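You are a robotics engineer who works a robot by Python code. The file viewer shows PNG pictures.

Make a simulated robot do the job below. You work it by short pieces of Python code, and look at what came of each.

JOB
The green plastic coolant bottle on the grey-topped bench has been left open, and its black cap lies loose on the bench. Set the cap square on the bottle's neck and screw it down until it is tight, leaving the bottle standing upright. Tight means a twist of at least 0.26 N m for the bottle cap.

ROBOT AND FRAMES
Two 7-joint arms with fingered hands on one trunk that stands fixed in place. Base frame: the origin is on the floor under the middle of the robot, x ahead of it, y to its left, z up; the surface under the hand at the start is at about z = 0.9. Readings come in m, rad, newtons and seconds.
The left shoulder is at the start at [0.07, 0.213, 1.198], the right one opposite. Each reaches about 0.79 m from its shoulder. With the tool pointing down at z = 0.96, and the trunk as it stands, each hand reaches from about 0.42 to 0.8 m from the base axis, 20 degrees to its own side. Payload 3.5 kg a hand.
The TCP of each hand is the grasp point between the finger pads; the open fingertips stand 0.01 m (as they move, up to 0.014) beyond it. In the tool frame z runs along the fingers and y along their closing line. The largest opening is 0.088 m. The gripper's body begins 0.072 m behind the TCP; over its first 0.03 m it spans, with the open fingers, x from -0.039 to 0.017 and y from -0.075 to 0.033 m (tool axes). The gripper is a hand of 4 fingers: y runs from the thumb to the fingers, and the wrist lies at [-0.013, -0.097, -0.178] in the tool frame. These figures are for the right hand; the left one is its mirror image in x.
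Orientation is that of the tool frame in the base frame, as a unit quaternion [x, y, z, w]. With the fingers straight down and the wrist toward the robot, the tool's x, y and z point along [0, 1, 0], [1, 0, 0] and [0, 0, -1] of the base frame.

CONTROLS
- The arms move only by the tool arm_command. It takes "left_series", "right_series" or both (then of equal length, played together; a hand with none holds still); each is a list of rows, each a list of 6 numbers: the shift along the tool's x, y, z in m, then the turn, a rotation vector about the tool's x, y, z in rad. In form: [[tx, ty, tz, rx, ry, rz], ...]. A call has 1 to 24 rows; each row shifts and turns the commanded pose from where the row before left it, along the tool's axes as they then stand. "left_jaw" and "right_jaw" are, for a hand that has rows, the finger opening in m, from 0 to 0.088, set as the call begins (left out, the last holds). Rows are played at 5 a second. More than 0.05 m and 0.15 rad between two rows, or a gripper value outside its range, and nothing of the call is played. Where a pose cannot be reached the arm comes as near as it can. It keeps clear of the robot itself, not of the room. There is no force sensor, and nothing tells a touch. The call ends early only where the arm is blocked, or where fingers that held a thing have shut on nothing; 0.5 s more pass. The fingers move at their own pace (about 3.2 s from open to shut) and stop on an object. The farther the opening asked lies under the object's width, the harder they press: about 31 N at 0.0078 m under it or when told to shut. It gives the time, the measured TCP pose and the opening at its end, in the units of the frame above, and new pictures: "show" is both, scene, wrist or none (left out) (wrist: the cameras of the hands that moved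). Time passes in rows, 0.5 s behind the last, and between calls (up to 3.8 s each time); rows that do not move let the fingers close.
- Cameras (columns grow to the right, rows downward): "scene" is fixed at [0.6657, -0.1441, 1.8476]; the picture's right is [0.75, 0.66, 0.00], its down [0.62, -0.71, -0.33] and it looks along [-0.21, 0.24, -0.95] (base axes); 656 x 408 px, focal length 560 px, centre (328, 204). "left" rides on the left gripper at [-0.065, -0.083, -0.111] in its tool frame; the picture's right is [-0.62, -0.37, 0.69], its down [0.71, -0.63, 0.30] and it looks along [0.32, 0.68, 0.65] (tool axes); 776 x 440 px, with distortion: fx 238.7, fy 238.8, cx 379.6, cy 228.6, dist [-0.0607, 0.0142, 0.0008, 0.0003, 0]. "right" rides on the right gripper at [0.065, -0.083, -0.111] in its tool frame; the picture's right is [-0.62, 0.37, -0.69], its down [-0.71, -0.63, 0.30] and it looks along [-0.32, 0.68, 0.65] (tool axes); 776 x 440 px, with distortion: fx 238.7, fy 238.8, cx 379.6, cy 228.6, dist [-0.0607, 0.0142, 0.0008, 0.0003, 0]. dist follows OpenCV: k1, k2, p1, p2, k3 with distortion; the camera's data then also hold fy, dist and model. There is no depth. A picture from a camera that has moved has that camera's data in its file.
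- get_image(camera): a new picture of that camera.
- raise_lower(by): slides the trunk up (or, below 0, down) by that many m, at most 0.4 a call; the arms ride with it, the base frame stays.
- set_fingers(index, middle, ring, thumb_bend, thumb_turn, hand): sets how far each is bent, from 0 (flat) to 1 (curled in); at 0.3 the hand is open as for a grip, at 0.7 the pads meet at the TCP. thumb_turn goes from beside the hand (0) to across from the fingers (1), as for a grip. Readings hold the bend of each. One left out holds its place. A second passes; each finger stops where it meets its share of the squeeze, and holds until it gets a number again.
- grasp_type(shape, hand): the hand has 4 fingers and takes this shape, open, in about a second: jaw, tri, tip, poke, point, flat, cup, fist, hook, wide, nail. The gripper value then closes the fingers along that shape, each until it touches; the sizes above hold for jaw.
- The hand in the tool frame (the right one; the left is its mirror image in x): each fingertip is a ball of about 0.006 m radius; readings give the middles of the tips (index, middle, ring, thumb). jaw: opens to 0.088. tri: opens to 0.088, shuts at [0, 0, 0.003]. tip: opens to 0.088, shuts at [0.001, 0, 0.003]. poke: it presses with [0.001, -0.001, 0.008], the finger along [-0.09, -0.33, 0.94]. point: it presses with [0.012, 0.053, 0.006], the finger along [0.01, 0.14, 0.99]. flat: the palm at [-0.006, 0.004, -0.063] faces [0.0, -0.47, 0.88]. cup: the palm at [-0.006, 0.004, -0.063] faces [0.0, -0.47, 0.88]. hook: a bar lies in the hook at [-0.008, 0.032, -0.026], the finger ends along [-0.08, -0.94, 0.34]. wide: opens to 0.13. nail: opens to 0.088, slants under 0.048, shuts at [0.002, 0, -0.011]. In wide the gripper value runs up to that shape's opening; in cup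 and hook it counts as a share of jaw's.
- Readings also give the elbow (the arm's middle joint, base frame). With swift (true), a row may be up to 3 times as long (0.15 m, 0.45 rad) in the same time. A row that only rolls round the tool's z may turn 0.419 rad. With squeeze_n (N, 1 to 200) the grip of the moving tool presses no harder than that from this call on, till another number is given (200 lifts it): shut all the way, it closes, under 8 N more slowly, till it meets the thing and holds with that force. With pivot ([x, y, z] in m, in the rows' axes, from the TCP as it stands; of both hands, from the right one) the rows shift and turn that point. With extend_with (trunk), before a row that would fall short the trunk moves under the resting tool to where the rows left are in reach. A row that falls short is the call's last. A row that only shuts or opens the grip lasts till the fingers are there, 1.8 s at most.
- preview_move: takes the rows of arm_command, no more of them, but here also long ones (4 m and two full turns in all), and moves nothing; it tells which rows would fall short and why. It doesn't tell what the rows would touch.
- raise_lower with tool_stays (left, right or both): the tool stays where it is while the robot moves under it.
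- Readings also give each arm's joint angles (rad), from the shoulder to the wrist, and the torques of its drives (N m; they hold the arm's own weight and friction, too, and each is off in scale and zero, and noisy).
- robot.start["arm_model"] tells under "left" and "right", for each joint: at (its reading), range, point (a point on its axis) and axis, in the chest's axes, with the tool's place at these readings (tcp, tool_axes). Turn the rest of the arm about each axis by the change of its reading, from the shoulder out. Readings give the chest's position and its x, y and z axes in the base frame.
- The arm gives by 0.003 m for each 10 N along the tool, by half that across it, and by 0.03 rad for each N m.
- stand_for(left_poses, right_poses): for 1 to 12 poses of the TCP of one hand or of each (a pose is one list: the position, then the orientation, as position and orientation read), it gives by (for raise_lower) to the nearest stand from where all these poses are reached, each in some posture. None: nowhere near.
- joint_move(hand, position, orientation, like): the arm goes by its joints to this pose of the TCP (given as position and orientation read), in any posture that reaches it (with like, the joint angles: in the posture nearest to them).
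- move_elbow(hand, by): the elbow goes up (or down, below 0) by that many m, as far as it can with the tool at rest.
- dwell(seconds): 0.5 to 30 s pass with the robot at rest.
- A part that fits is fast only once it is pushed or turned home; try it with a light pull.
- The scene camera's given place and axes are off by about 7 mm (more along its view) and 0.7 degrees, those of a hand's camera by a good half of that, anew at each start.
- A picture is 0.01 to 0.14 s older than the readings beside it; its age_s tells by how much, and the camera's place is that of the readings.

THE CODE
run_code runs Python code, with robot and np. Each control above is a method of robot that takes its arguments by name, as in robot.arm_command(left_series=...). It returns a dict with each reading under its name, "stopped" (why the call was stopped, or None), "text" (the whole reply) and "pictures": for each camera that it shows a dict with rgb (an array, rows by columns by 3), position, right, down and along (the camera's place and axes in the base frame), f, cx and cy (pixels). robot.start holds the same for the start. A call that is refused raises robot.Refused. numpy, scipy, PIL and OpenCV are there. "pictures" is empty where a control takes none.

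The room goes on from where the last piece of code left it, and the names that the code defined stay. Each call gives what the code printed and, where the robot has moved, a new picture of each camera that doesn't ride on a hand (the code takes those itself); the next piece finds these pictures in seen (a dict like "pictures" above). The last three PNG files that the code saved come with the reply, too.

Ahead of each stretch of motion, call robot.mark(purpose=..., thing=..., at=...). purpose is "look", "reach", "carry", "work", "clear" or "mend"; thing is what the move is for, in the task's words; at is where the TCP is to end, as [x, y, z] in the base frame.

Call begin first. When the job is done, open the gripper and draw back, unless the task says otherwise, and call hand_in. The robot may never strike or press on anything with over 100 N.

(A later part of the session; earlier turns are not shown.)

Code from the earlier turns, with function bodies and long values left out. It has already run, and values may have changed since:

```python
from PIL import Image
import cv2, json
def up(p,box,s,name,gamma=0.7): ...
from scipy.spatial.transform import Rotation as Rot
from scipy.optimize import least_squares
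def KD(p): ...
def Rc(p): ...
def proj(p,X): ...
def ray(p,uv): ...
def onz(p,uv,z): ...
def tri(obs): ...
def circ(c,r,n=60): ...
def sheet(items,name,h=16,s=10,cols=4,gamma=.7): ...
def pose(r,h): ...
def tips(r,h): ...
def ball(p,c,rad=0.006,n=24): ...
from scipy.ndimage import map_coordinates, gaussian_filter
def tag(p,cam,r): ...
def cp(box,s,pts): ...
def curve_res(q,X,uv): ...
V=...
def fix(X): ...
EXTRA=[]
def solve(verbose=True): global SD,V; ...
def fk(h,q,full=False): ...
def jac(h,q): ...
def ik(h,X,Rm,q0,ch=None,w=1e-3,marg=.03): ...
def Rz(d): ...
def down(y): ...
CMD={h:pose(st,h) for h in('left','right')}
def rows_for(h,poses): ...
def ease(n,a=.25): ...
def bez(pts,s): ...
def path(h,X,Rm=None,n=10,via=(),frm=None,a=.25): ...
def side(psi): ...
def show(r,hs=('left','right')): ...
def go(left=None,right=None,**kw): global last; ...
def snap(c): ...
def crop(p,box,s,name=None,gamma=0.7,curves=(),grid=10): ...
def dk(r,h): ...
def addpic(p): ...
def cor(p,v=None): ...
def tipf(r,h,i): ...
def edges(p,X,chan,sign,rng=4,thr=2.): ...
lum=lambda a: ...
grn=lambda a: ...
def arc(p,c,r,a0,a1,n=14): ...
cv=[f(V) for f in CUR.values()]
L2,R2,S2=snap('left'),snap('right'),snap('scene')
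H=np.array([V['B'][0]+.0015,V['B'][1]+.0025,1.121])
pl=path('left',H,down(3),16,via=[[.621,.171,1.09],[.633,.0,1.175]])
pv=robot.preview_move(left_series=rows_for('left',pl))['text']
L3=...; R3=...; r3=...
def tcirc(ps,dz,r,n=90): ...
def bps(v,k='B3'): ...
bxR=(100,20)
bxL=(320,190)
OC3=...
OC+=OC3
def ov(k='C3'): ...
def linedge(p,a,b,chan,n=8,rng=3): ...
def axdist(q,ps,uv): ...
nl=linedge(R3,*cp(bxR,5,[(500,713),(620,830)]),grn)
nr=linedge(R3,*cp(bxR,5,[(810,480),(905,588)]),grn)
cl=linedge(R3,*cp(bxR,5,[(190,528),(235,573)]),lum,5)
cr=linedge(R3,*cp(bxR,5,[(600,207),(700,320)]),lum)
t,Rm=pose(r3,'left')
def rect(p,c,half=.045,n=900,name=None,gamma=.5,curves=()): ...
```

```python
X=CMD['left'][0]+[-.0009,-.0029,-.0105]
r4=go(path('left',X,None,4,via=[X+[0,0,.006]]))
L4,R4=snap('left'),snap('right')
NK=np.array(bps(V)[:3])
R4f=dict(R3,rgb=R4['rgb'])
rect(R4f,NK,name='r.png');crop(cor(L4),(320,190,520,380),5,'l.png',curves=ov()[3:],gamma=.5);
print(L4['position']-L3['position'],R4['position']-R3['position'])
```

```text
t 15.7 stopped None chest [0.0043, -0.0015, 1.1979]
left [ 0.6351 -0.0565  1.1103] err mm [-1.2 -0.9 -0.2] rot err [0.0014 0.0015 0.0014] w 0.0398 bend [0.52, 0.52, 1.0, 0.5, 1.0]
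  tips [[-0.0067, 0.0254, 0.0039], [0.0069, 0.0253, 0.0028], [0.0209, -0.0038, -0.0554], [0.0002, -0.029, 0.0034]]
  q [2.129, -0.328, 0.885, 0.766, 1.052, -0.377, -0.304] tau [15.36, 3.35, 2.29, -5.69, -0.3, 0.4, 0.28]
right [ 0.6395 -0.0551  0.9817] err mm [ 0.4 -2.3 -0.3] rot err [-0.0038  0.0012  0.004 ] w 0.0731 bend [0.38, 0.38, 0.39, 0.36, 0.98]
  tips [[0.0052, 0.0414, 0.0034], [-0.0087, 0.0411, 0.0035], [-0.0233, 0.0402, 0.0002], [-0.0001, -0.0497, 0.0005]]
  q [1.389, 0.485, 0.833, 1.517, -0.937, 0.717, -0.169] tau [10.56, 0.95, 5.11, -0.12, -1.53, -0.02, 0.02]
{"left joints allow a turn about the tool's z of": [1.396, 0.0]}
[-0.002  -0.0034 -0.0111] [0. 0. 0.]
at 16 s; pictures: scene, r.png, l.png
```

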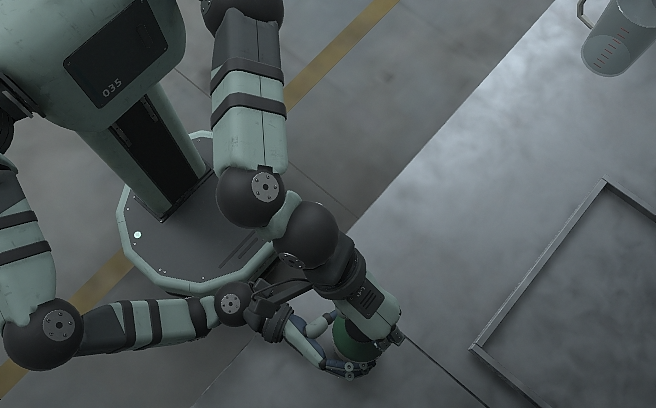

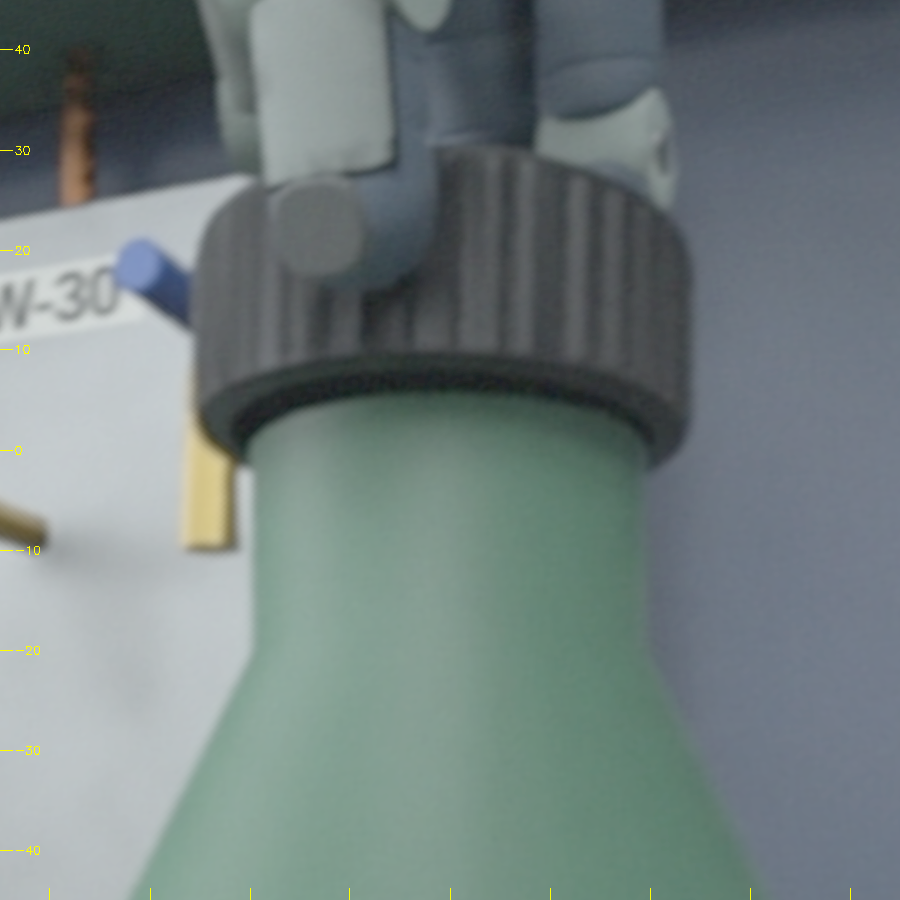

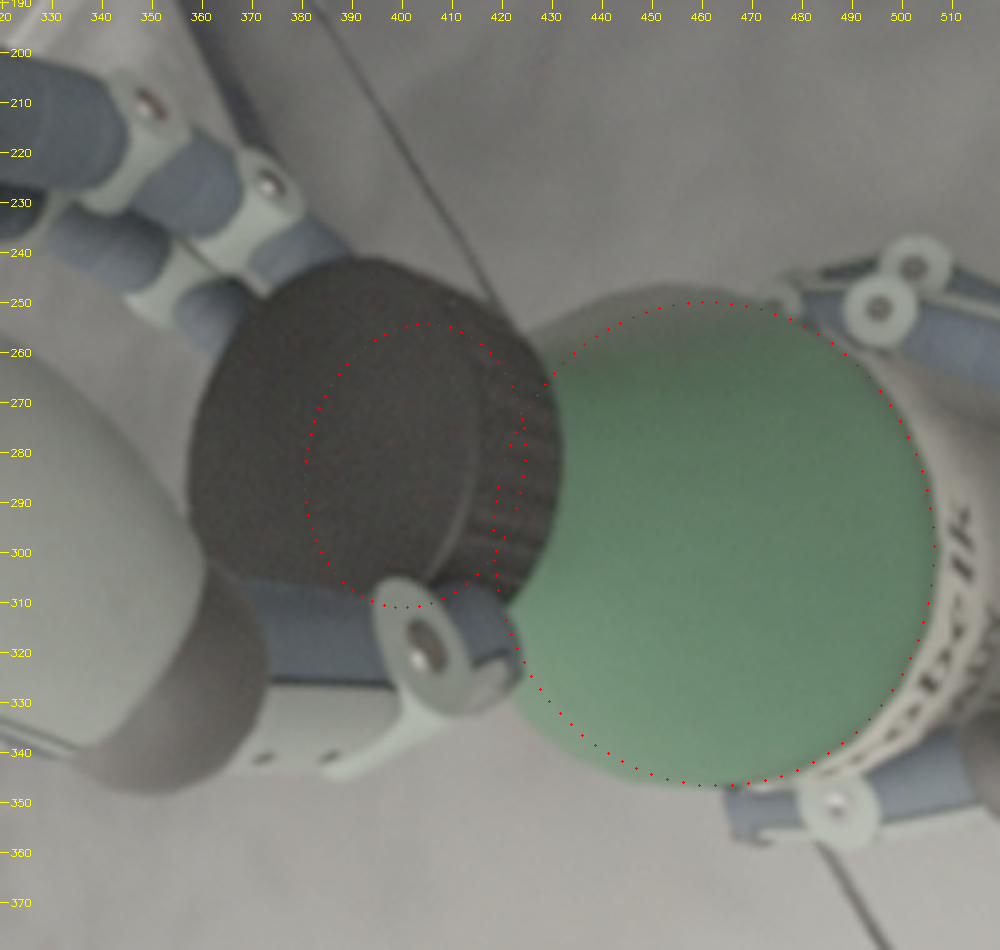

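```python
X=CMD['left'][0]+[.0006,-.0006,-.0115]
r5=go(path('left',X,None,6,via=[X+[0,0,.0115],X+[0,0,.005]]))
def look(n=''):
    Lx,Rx=snap('left'),snap('right')
    rect(dict(R3,rgb=Rx['rgb']),NK,name='r%s.png'%n);crop(cor(Lx),(320,190,540,380),4,'l%s.png'%n,gamma=.5);return Lx,Rx
L5,R5=look()
print(L5['position']-L4['position'],R5['position']-R3['position'])
```

```text
t 17.4 stopped None chest [0.0043, -0.0016, 1.1979]
left [ 0.6354 -0.0568  1.0981] err mm [-1.5 -0.6 -0.9] rot err [ 0.  0. -0.] w 0.0394 bend [0.53, 0.52, 1.0, 0.52, 1.0]
  tips [[-0.008, 0.0248, 0.0032], [0.0069, 0.0253, 0.0028], [0.0209, -0.0038, -0.0554], [0.0008, -0.0294, 0.003]]
  q [2.108, -0.328, 0.881, 0.775, 1.04, -0.356, -0.293] tau [15.73, 3.06, 2.27, -5.6, -0.26, 0.39, 0.28]
right [ 0.6396 -0.0552  0.9817] err mm [ 0.5 -2.4 -0.3] rot err [-0.005  -0.0026  0.0015] w 0.0729 bend [0.39, 0.38, 0.39, 0.37, 0.98]
  tips [[0.0042, 0.0404, 0.0029], [-0.0101, 0.0393, 0.0039], [-0.0231, 0.0397, 0.0004], [-0.0005, -0.0494, 0.0009]]
  q [1.388, 0.483, 0.833, 1.515, -0.939, 0.719, -0.171] tau [10.32, 0.5, 5.14, 0.04, -1.52, -0.08, 0.04]
{"left joints allow a turn about the tool's z of": [1.396, 0.0]}
[ 0.0009 -0.0014 -0.0107] [ 0.      0.     -0.0001]
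at 17 s; pictures: scene, r.png, l.png
```

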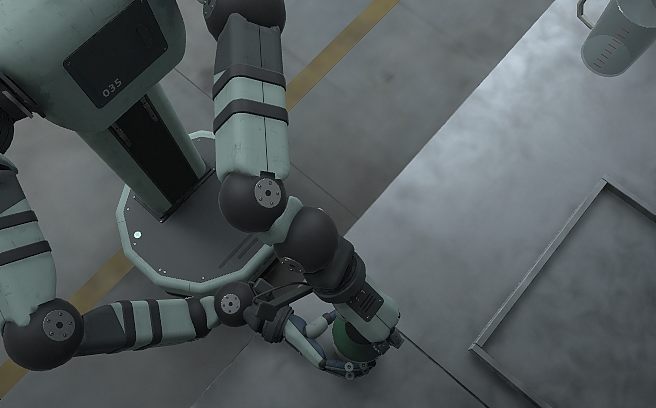

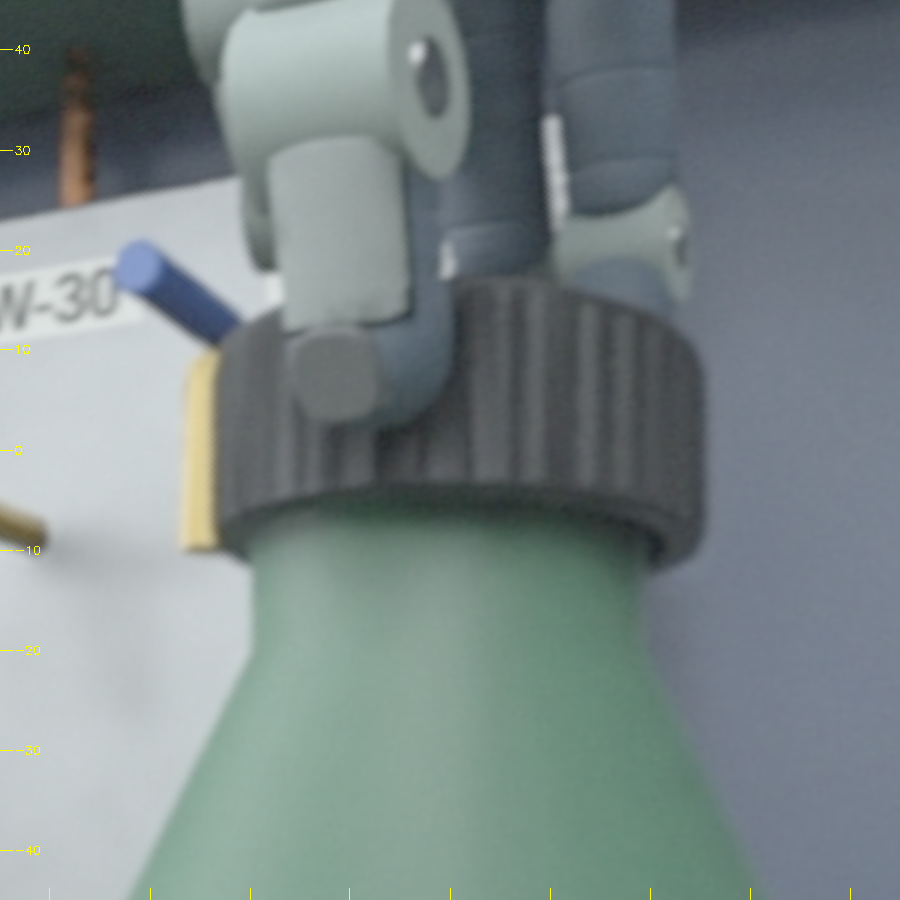

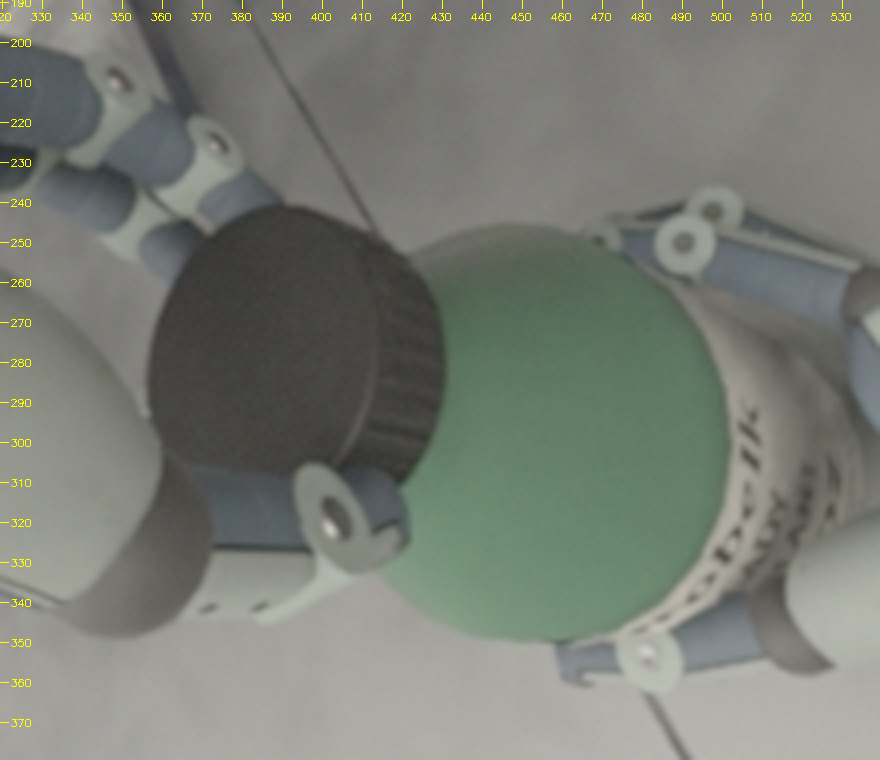

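```python
def r2px(pts,half=.045,n=900):
    q=cor(R3);d=NK-q['position'];d[2]=0;d/=np.linalg.norm(d);rt=np.cross(d,[0,0,1])
    ab=np.array(pts,float)/(n-1)*2*half-half
    return proj(q,NK+ab[:,:1]*rt-ab[:,1:]*np.array([0,0,1.]))
def capfit(bot,top,sides):
    q=cor(R3);b,t,s=r2px(bot),r2px(top),r2px(sides)
    f=lambda x:np.r_[curve_res(q,tcirc(x,0,V['cap'][1]),b),curve_res(q,tcirc(x,V['cap'][0],V['cap'][1]),t),(axdist(q,x,s)-.02455)/.0004]
    so=least_squares(f,np.r_[NK+[0,0,-.01],0,0],x_scale=.001);x=so.x
    print('cap-neck mm',(x[:3]-NK)*1e3,'tilt',x[3:],'rms',so.fun.std());return x
capfit([(240,517),(300,497),(380,484),(460,482),(540,487),(620,498),(680,519),(690,555),(232,551)],[(240,330),(270,308),(480,277),(540,282),(600,295),(660,322)],[(214,400),(214,500),(706,400),(706,500)])
rect(dict(R3,rgb=R5['rgb']),NK,half=.03,name='r.png',gamma=.4);
print(jac('left',r5['left_joint angles']))
```

```text
cap-neck mm [ 1.9554 -0.3384 -9.2834] tilt [ 0.0111 -0.0068] rms 0.48921946643397274
[[ 0.0959  0.2305 -0.1617 -0.2175 -0.0667  0.1686  0.0115]
 [-0.0001  0.4324 -0.3513 -0.0513  0.2355  0.0667 -0.029 ]
 [ 0.5617  0.1381  0.0373 -0.2793 -0.0453  0.091   0.0076]
 [ 0.     -0.5139 -0.8121  0.5723  0.4868  0.2794 -0.606 ]
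 [-1.     -0.      0.3222  0.6025  0.2961 -0.9442 -0.0322]
 [-0.0001  0.8578 -0.4866 -0.5563  0.8218  0.1748  0.7948]]
at 17 s; pictures: r.png
```

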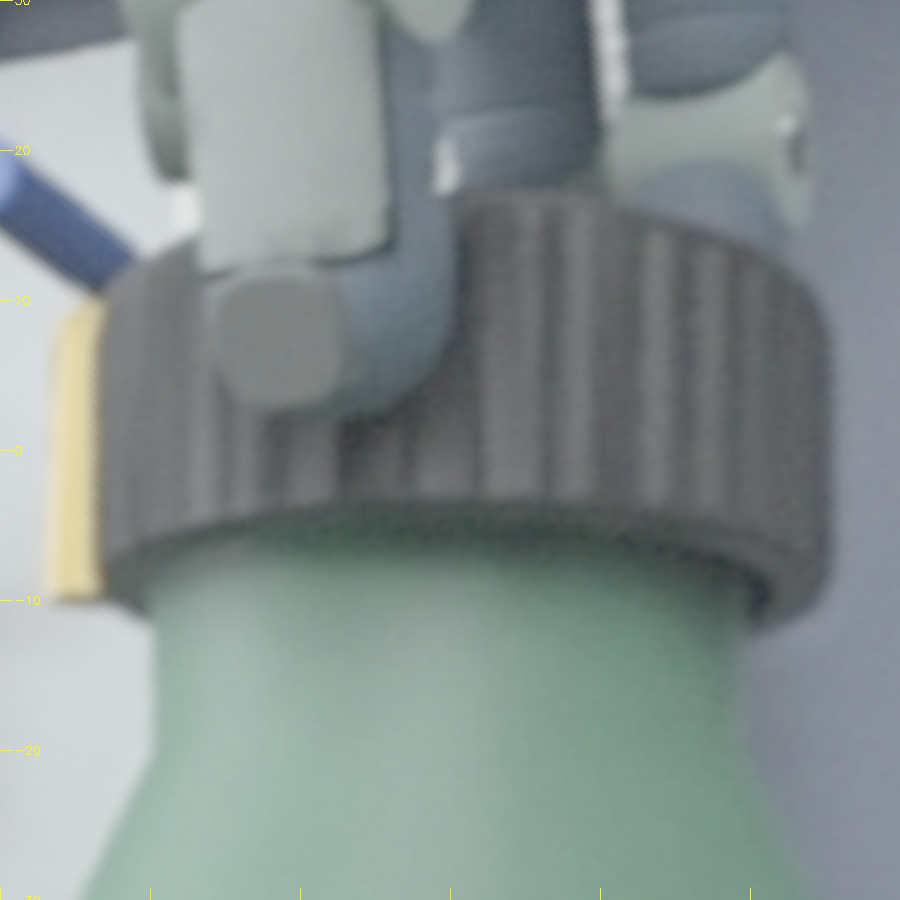

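```python
X=CMD['left'][0]+[-.0004,.0006,-.003]
robot.mark(purpose='work',thing='black cap',at=[float(x) for x in X])
r6=go(path('left',X,None,2))
L6,R6=look()
```

```text
t 18.3 stopped None chest [0.0042, -0.0019, 1.198]
left [ 0.6362 -0.0574  1.0961] err mm [-0.3 -1.8  0.1] rot err [ 0.0001 -0.0028  0.0014] w 0.0404 bend [0.53, 0.52, 1.0, 0.52, 1.0]
  tips [[-0.0064, 0.0246, 0.0028], [0.0069, 0.0253, 0.0028], [0.0209, -0.0038, -0.0554], [0.0003, -0.0293, 0.0024]]
  q [2.107, -0.321, 0.887, 0.791, 1.037, -0.34, -0.286] tau [14.67, 3.13, 2.13, -5.19, 0.07, 0.17, 0.22]
right [ 0.6395 -0.0554  0.9816] err mm [ 0.4 -2.6 -0.4] rot err [-0.0051  0.0005  0.0028] w 0.0737 bend [0.39, 0.38, 0.39, 0.36, 0.98]
  tips [[0.0042, 0.0404, 0.0029], [-0.0099, 0.0414, 0.0038], [-0.0237, 0.0409, 0.0004], [-0.0002, -0.0502, 0.0013]]
  q [1.388, 0.483, 0.833, 1.515, -0.937, 0.719, -0.169] tau [10.47, 0.62, 5.26, 0.06, -1.66, -0.17, -0.01]
{"left joints allow a turn about the tool's z of": [1.396, 0.0]}
at 18 s; pictures: scene, r.png, l.png
```

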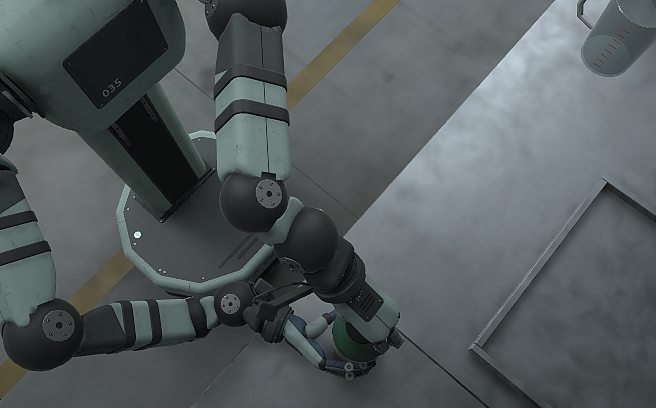

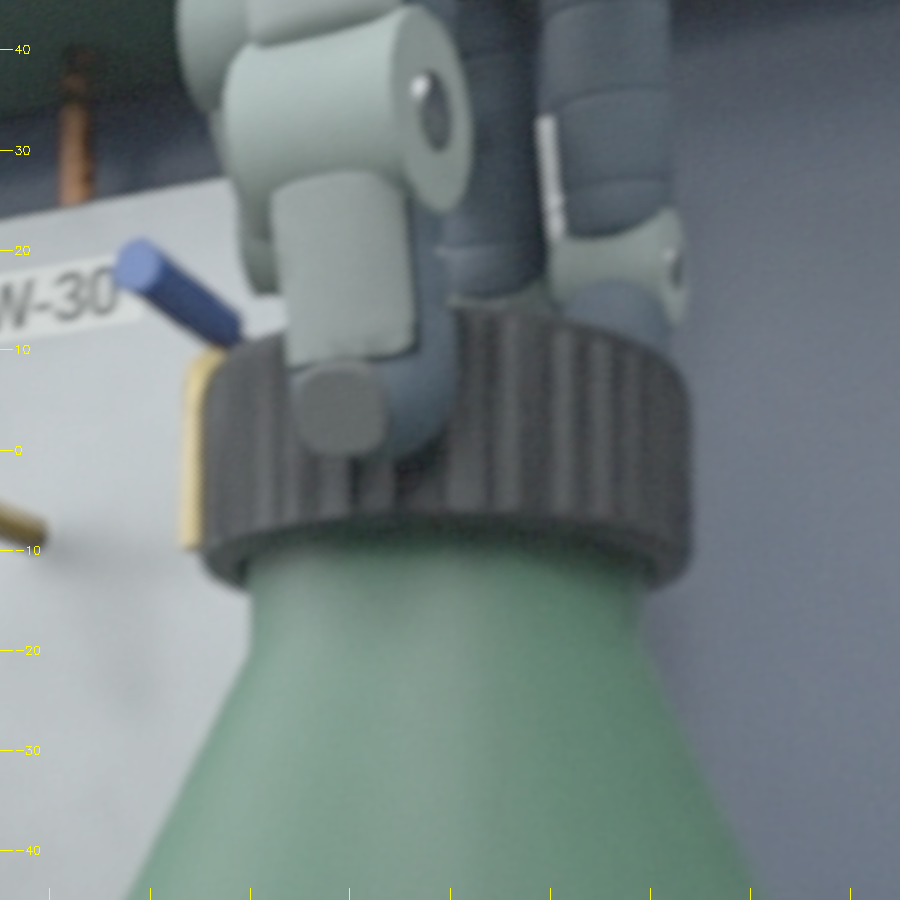

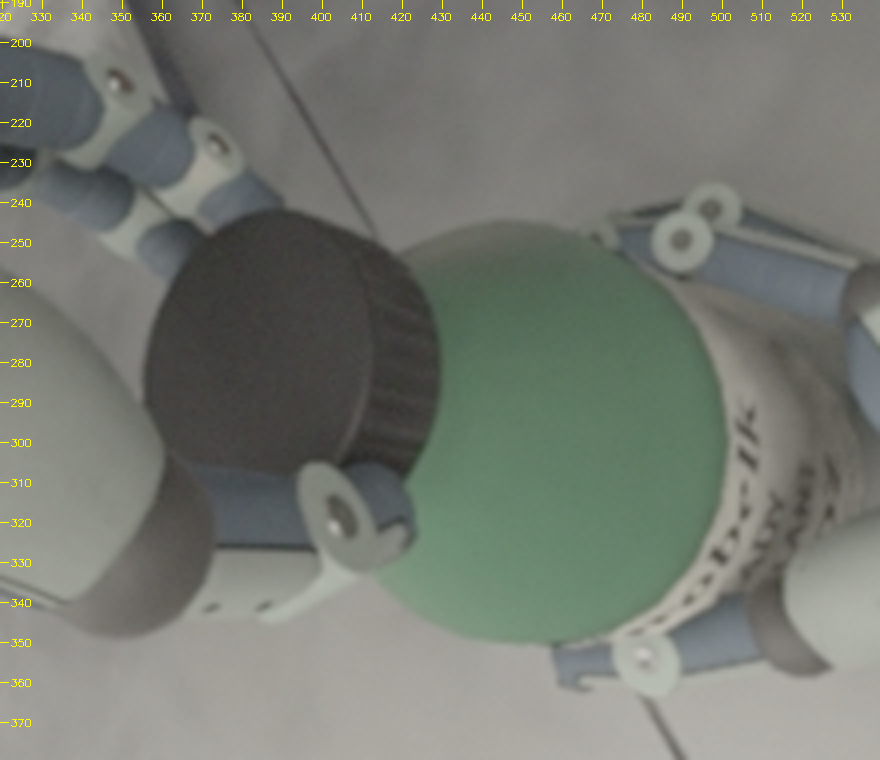

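```python
AX=(CMD['left'][0]+CMD['left'][1]@[.002,-.0006,0])[:2];print(AX)
def turn(deg,dz,n,frm=None,a=.15):
    p0,R0=CMD['left'] if frm is None else frm;c=np.r_[AX,p0[2]]
    return [(c+Rz(deg*s)@(p0-c)+[0,0,dz*s],Rz(deg*s)@R0) for s in ease(n,a)]
ps=turn(-77,-.001,11)
pv=robot.preview_move(left_series=rows_for('left',ps))['text'];print(pv)
if 'every row is in reach' in pv:
    r7=go(ps);L7,R7=look()
```

```text
[ 0.6358 -0.0536]
every row is in reach
left fingertips at the last pose, as now bent (base frame): [[0.633, -0.082, 1.092], [0.647, -0.079, 1.092], [0.651, -0.046, 1.15], [0.624, -0.028, 1.092]]
t 20.9 stopped None chest [0.0042, -0.0016, 1.1979]
left [ 0.6324 -0.0566  1.0953] err mm [-1.7 -1.9  0.3] rot err [0.     0.     0.0017] w 0.0396 bend [0.53, 0.52, 1.0, 0.52, 1.0]
  tips [[-0.0064, 0.0246, 0.0028], [0.0069, 0.0253, 0.0028], [0.0209, -0.0038, -0.0554], [-0.0006, -0.0281, 0.0028]]
  q [1.983, -0.099, 0.768, 0.668, 0.237, -0.995, -1.213] tau [17.03, 0.81, 1.96, -5.67, -0.32, 0.03, 0.13]
right [ 0.6393 -0.0555  0.9818] err mm [ 0.2 -2.7 -0.2] rot err [-0.0057 -0.0014  0.0022] w 0.0733 bend [0.39, 0.39, 0.39, 0.36, 0.98]
  tips [[0.0045, 0.0402, 0.004], [-0.0092, 0.0397, 0.0036], [-0.0242, 0.0395, 0.0004], [-0.0002, -0.0502, 0.0013]]
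  q [1.388, 0.483, 0.833, 1.517, -0.941, 0.721, -0.171] tau [10.45, 0.49, 5.19, -0.04, -1.48, -0.32, 0.09]
{"left joints allow a turn about the tool's z of": [0.0, -1.396]}
at 21 s; pictures: scene, r.png, l.png
```

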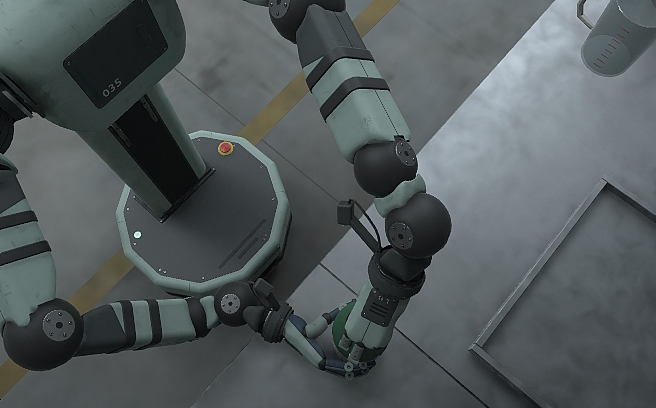

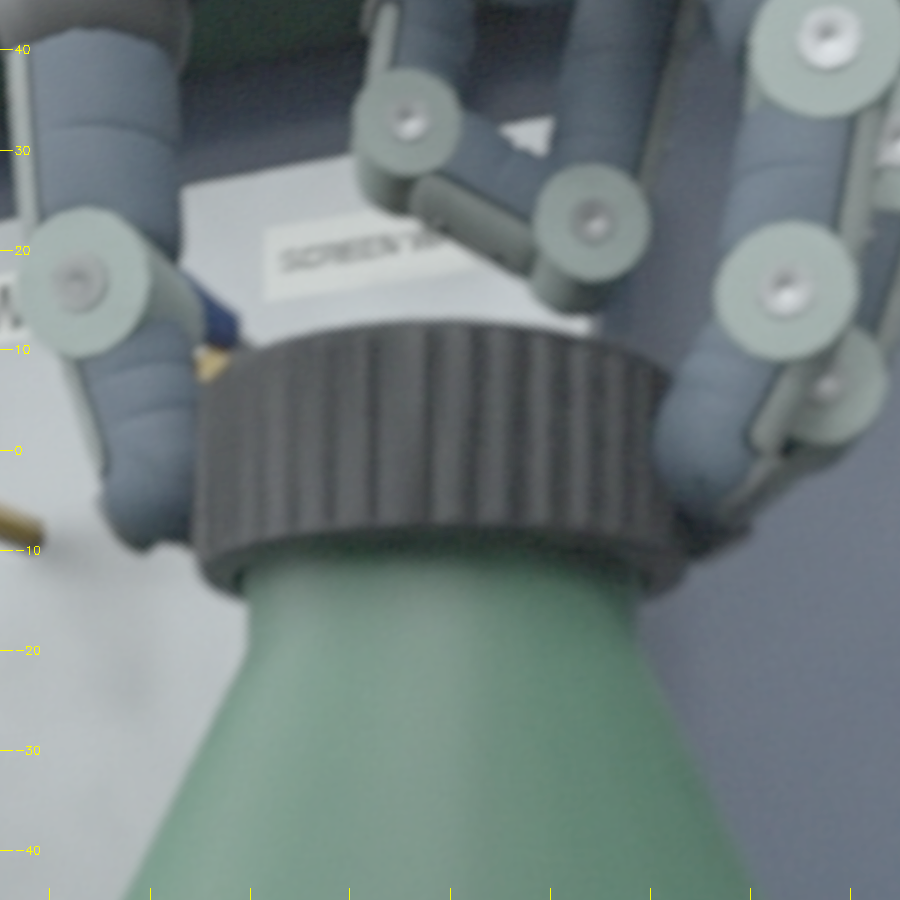

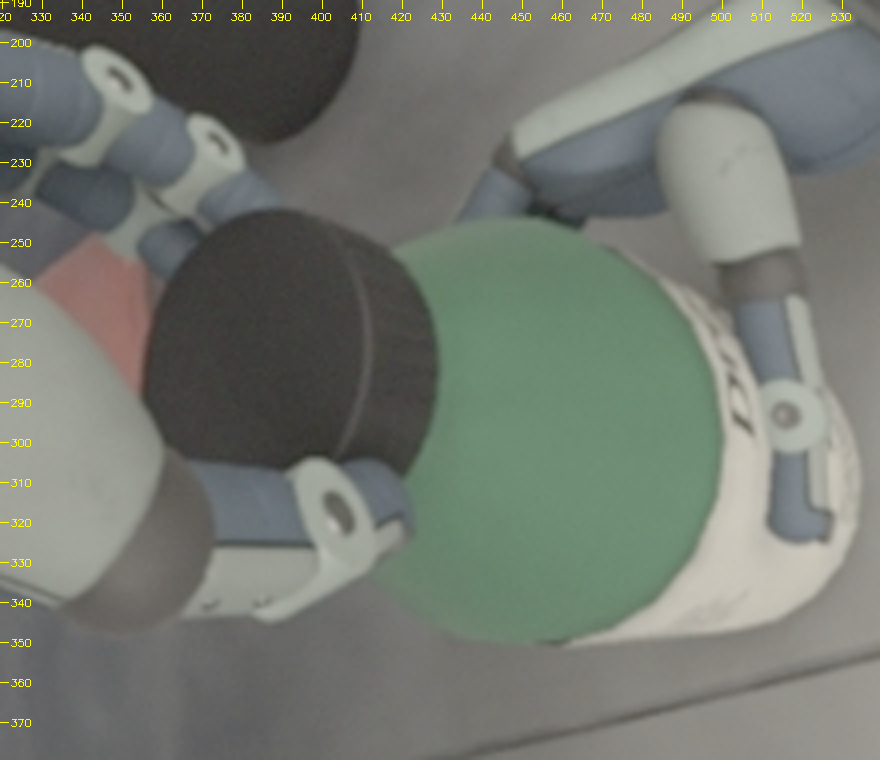

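```python
def back(n0=3,deg=77,shift=(0,0,0),n=7):
    p0,R0=CMD['left'];ps=turn(deg,0,11)
    ps=[(X+Q@np.array(shift)*s,Q) for (X,Q),s in zip(ps,ease(len(ps)))]
    return go([CMD['left']]*n0+ps,left_jaw=.062)
r8=back(shift=(.001,0,0));L8,R8=look('0')
```

```text
t 25.2 stopped None chest [0.0041, -0.0018, 1.1972]
left [ 0.6343 -0.0548  1.0939] err mm [-2.2 -0.2 -1.1] rot err [-0.0043  0.0013 -0.    ] w 0.0639 bend [0.42, 0.41, 0.95, 0.41, 0.99]
  tips [[-0.0076, 0.037, 0.0028], [0.0083, 0.0376, 0.0038], [0.0214, -0.006, -0.0473], [-0.0011, -0.0377, 0.0032]]
  q [2.121, -0.309, 0.874, 0.824, 1.018, -0.349, -0.26] tau [15.43, 3.07, 2.33, -5.56, -0.35, 0.42, 0.24]
right [ 0.6393 -0.0554  0.9818] err mm [ 0.2 -2.6 -0.2] rot err [-0.0057 -0.0014  0.0022] w 0.0732 bend [0.39, 0.38, 0.39, 0.36, 0.98]
  tips [[0.0053, 0.0403, 0.0029], [-0.0092, 0.0397, 0.0036], [-0.0233, 0.0395, 0.0002], [-0.0002, -0.0502, 0.0013]]
  q [1.391, 0.485, 0.833, 1.518, -0.937, 0.721, -0.171] tau [10.61, 0.85, 4.91, 0.22, -1.51, -0.28, -0.02]
{"left joints allow a turn about the tool's z of": [1.396, 0.0]}
at 25 s; pictures: scene, r0.png, l0.png
```

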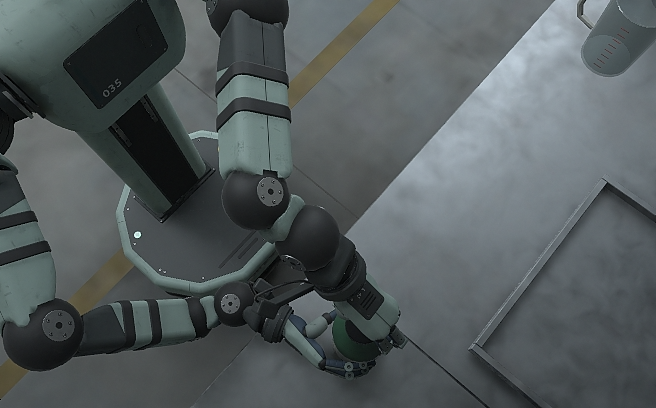

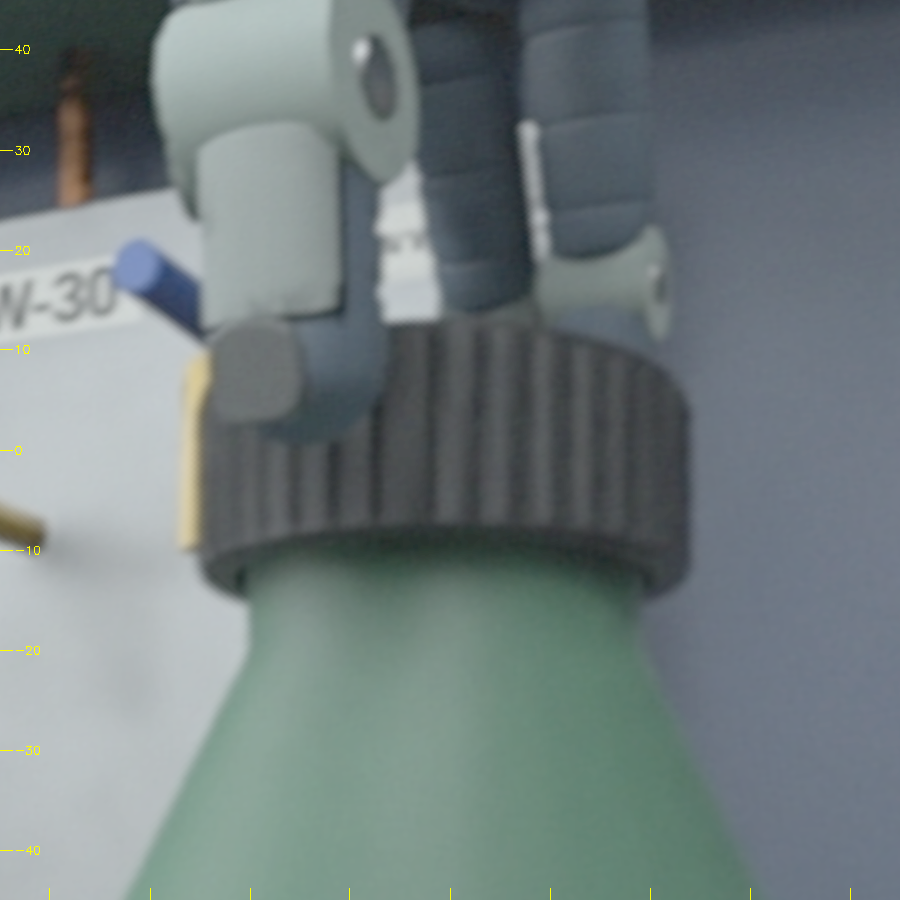

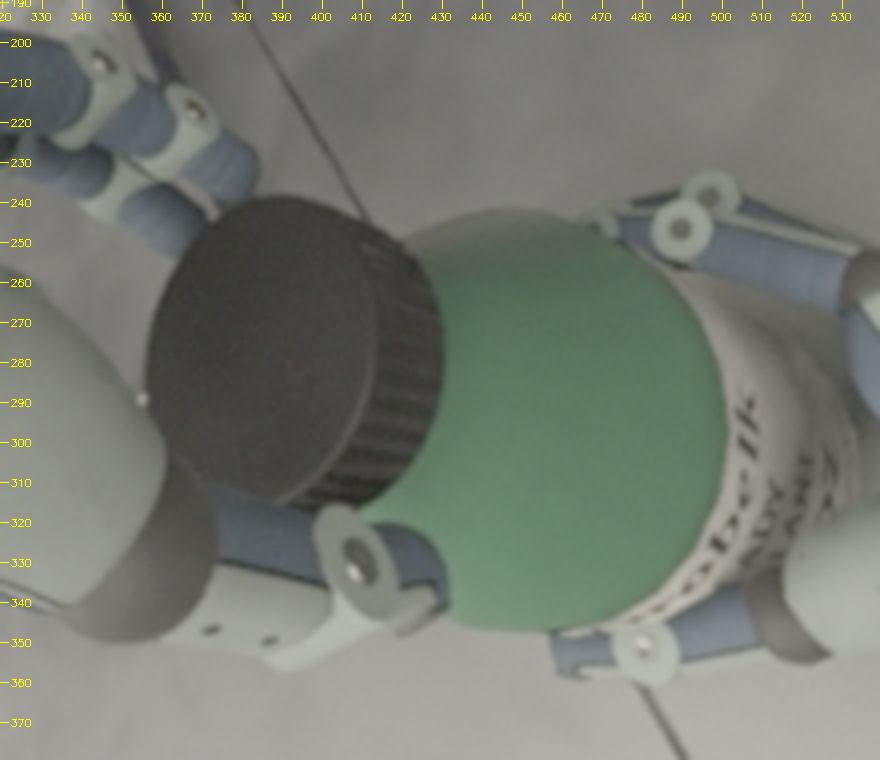

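```python
def stroke(deg=-77,dz=-.0007,n=11,**kw):
    return go([CMD['left']]*2+turn(deg,dz,n),left_jaw=.036,**kw)
def unwrap(rgb,z0,z1,rad,c=None,a=80,h=100):
    q=cor(R3);c=NK if c is None else c;d=q['position']-c;a0=np.arctan2(d[1],d[0])
    A,Z=np.meshgrid(a0+np.radians(np.linspace(-a,a,a*12+1)),np.linspace(z1,z0,h))
    X=np.stack([c[0]+rad*np.cos(A),c[1]+rad*np.sin(A),Z],-1);uv=proj(q,X.reshape(-1,3)).reshape(h,-1,2).astype(np.float32)
    return cv2.remap(rgb,uv[...,0],uv[...,1],cv2.INTER_CUBIC)
def strips(Rs,name='u.png'):
    a=[np.clip(unwrap(p['rgb'],NK[2]-.02,NK[2]+.008,.0243).astype(float)*4,0,255).astype(np.uint8) for p in Rs]
    b=[unwrap(p['rgb'],.985,1.02,.042,h=60) for p in Rs]
    Image.fromarray(np.vstack(a+b)).save(name)
r9=stroke();L9,R9=look();strips([R6,R7,R8,R9])
```

```text
t 29.1 stopped None chest [0.0037, -0.0016, 1.198]
left [ 0.6336 -0.0559  1.0943] err mm [-1.4 -1.4 -0. ] rot err [ 0.0042 -0.0014  0.0057] w 0.0391 bend [0.53, 0.52, 1.0, 0.52, 1.0]
  tips [[-0.0085, 0.0241, 0.0035], [0.008, 0.0259, 0.0032], [0.0219, -0.0039, -0.0549], [-0.0002, -0.0285, 0.0033]]
  q [1.977, -0.106, 0.773, 0.654, 0.258, -0.998, -1.227] tau [18.11, 0.37, 3.16, -6.16, -0.56, -0.05, 0.28]
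right [ 0.6393 -0.0555  0.9818] err mm [ 0.2 -2.7 -0.2] rot err [-0.0063 -0.0001  0.0015] w 0.0733 bend [0.39, 0.38, 0.39, 0.36, 0.98]
  tips [[0.0058, 0.0403, 0.004], [-0.0092, 0.0397, 0.0036], [-0.0233, 0.0395, 0.0002], [-0.0002, -0.0502, 0.0013]]
  q [1.391, 0.487, 0.833, 1.522, -0.939, 0.721, -0.171] tau [10.25, 0.4, 5.05, -0.27, -1.42, -0.11, -0.05]
{"left joints allow a turn about the tool's z of": [0.175, -1.396]}
at 29 s; pictures: scene, r.png, l.png, u.png
```

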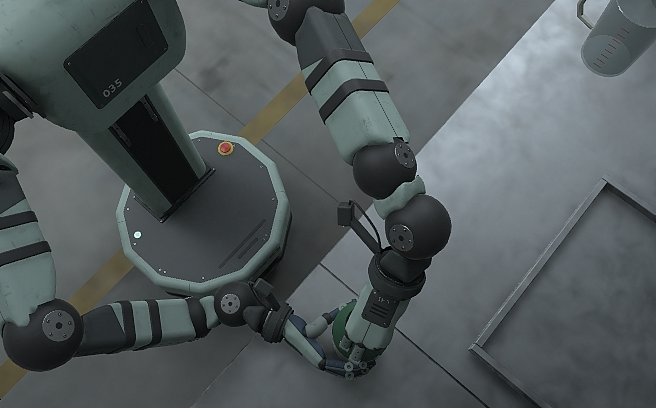

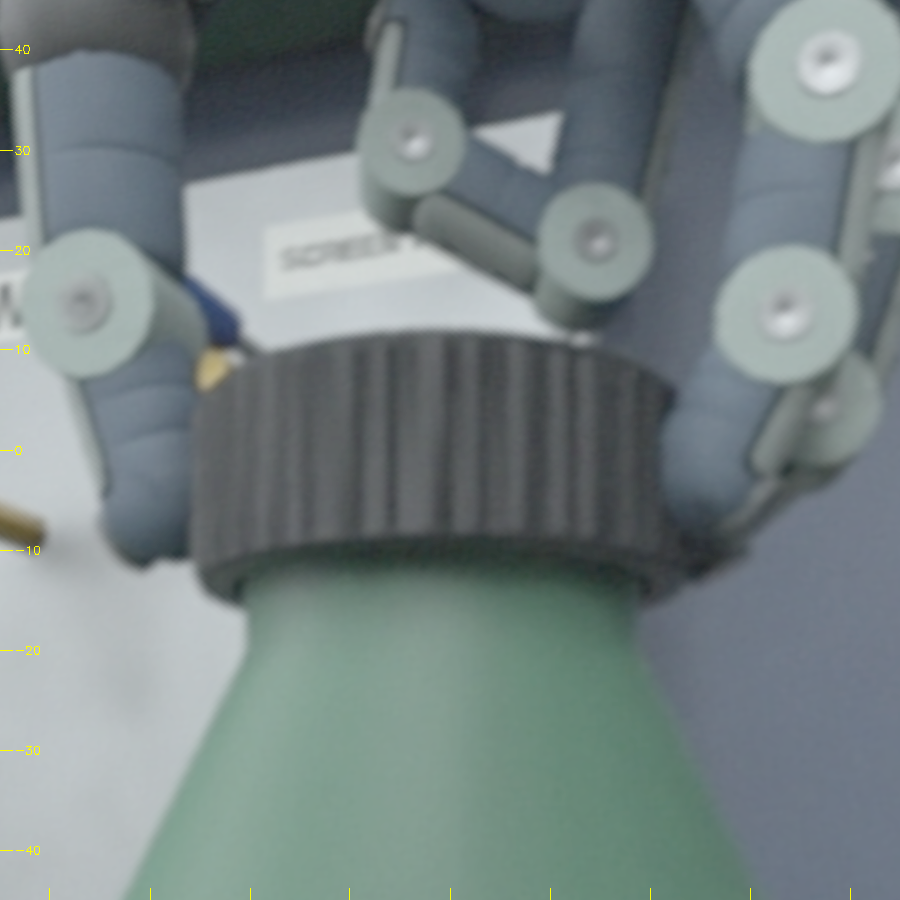

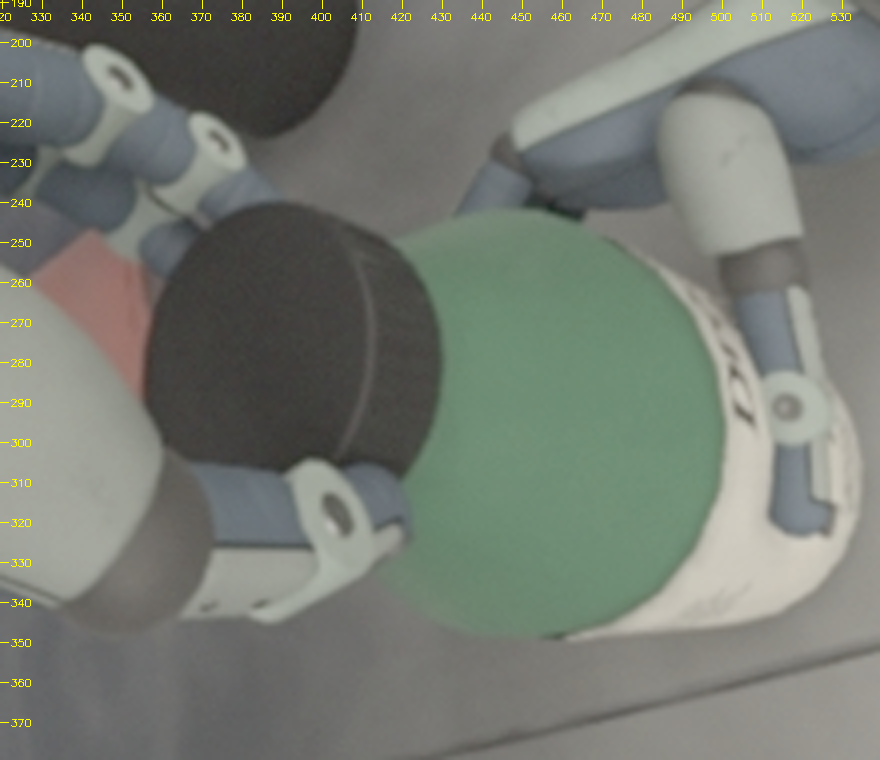

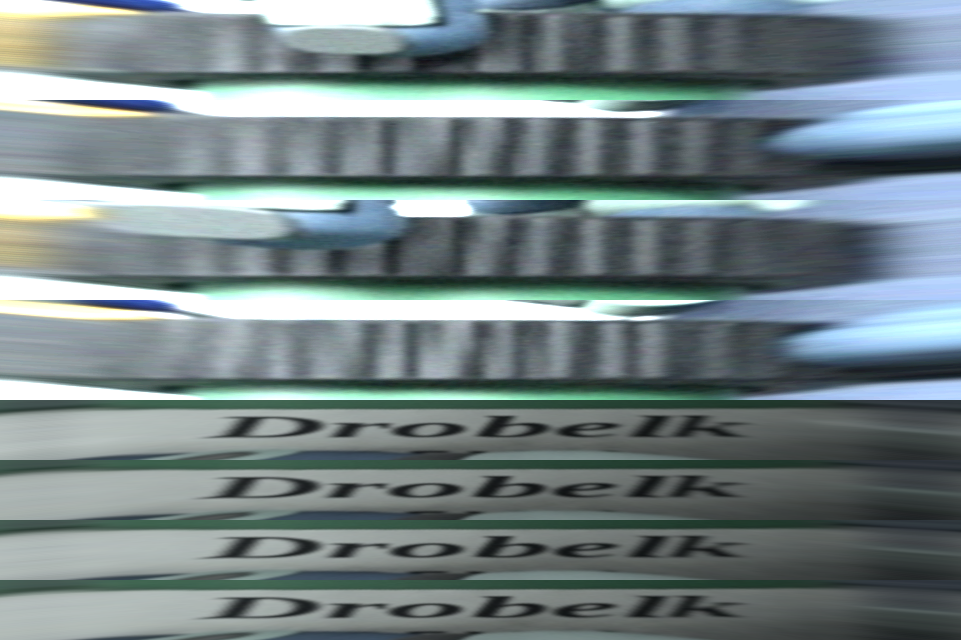

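```python
r10=back(n0=1);R10=snap('right')
r11=stroke(dz=-.0006);L11,R11=look();strips([R9,R10,R11])
```

```text
t 33.2 stopped None chest [0.0033, -0.002, 1.1977]
left [ 0.6342 -0.0564  1.0932] err mm [-2.3 -1.8 -1.1] rot err [ 0.0043 -0.0013  0.0014] w 0.0638 bend [0.42, 0.42, 0.95, 0.4, 0.99]
  tips [[-0.0085, 0.0367, 0.003], [0.0079, 0.037, 0.0039], [0.0215, -0.0054, -0.0462], [-0.0001, -0.038, 0.0027]]
  q [2.107, -0.312, 0.901, 0.806, 1.045, -0.325, -0.288] tau [15.16, 2.1, 2.24, -6.1, -0.36, 0.3, 0.21]
right [ 0.6393 -0.0556  0.9816] err mm [ 0.2 -2.8 -0.4] rot err [-0.0032 -0.0001  0.0047] w 0.0733 bend [0.39, 0.38, 0.39, 0.36, 0.98]
  tips [[0.0058, 0.0403, 0.004], [-0.0092, 0.0397, 0.0036], [-0.0236, 0.0404, 0.0014], [-0.0002, -0.0502, 0.0013]]
  q [1.391, 0.487, 0.833, 1.52, -0.937, 0.719, -0.169] tau [10.94, 0.71, 5.42, 0.34, -1.39, -0.25, 0.0]
{"left joints allow a turn about the tool's z of": [1.396, 0.0]}
t 37.1 stopped None chest [0.0035, -0.0015, 1.1977]
left [ 0.6342 -0.056   1.0942] err mm [-0.8 -1.5  0.5] rot err [ 0.0008 -0.0059  0.0017] w 0.0393 bend [0.52, 0.52, 1.0, 0.51, 1.0]
  tips [[-0.0078, 0.0245, 0.004], [0.0071, 0.0256, 0.003], [0.0212, -0.0038, -0.0549], [0.0005, -0.0294, 0.0029]]
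  q [1.979, -0.101, 0.77, 0.665, 0.244, -0.991, -1.223] tau [17.71, 1.2, 3.25, -5.53, -0.56, 0.1, 0.27]
right [ 0.6393 -0.0553  0.9817] err mm [ 0.2 -2.5 -0.3] rot err [-0.0063 -0.0001  0.0015] w 0.0731 bend [0.39, 0.39, 0.39, 0.36, 0.98]
  tips [[0.0058, 0.0403, 0.004], [-0.0092, 0.0397, 0.0036], [-0.0229, 0.0406, -0.0001], [-0.0002, -0.0502, 0.0013]]
  q [1.391, 0.485, 0.833, 1.52, -0.941, 0.721, -0.173] tau [10.57, 0.7, 5.28, -0.04, -1.57, -0.33, 0.08]
{"left joints allow a turn about the tool's z of": [0.175, -1.396]}
at 37 s; pictures: scene, r.png, l.png, u.png
```

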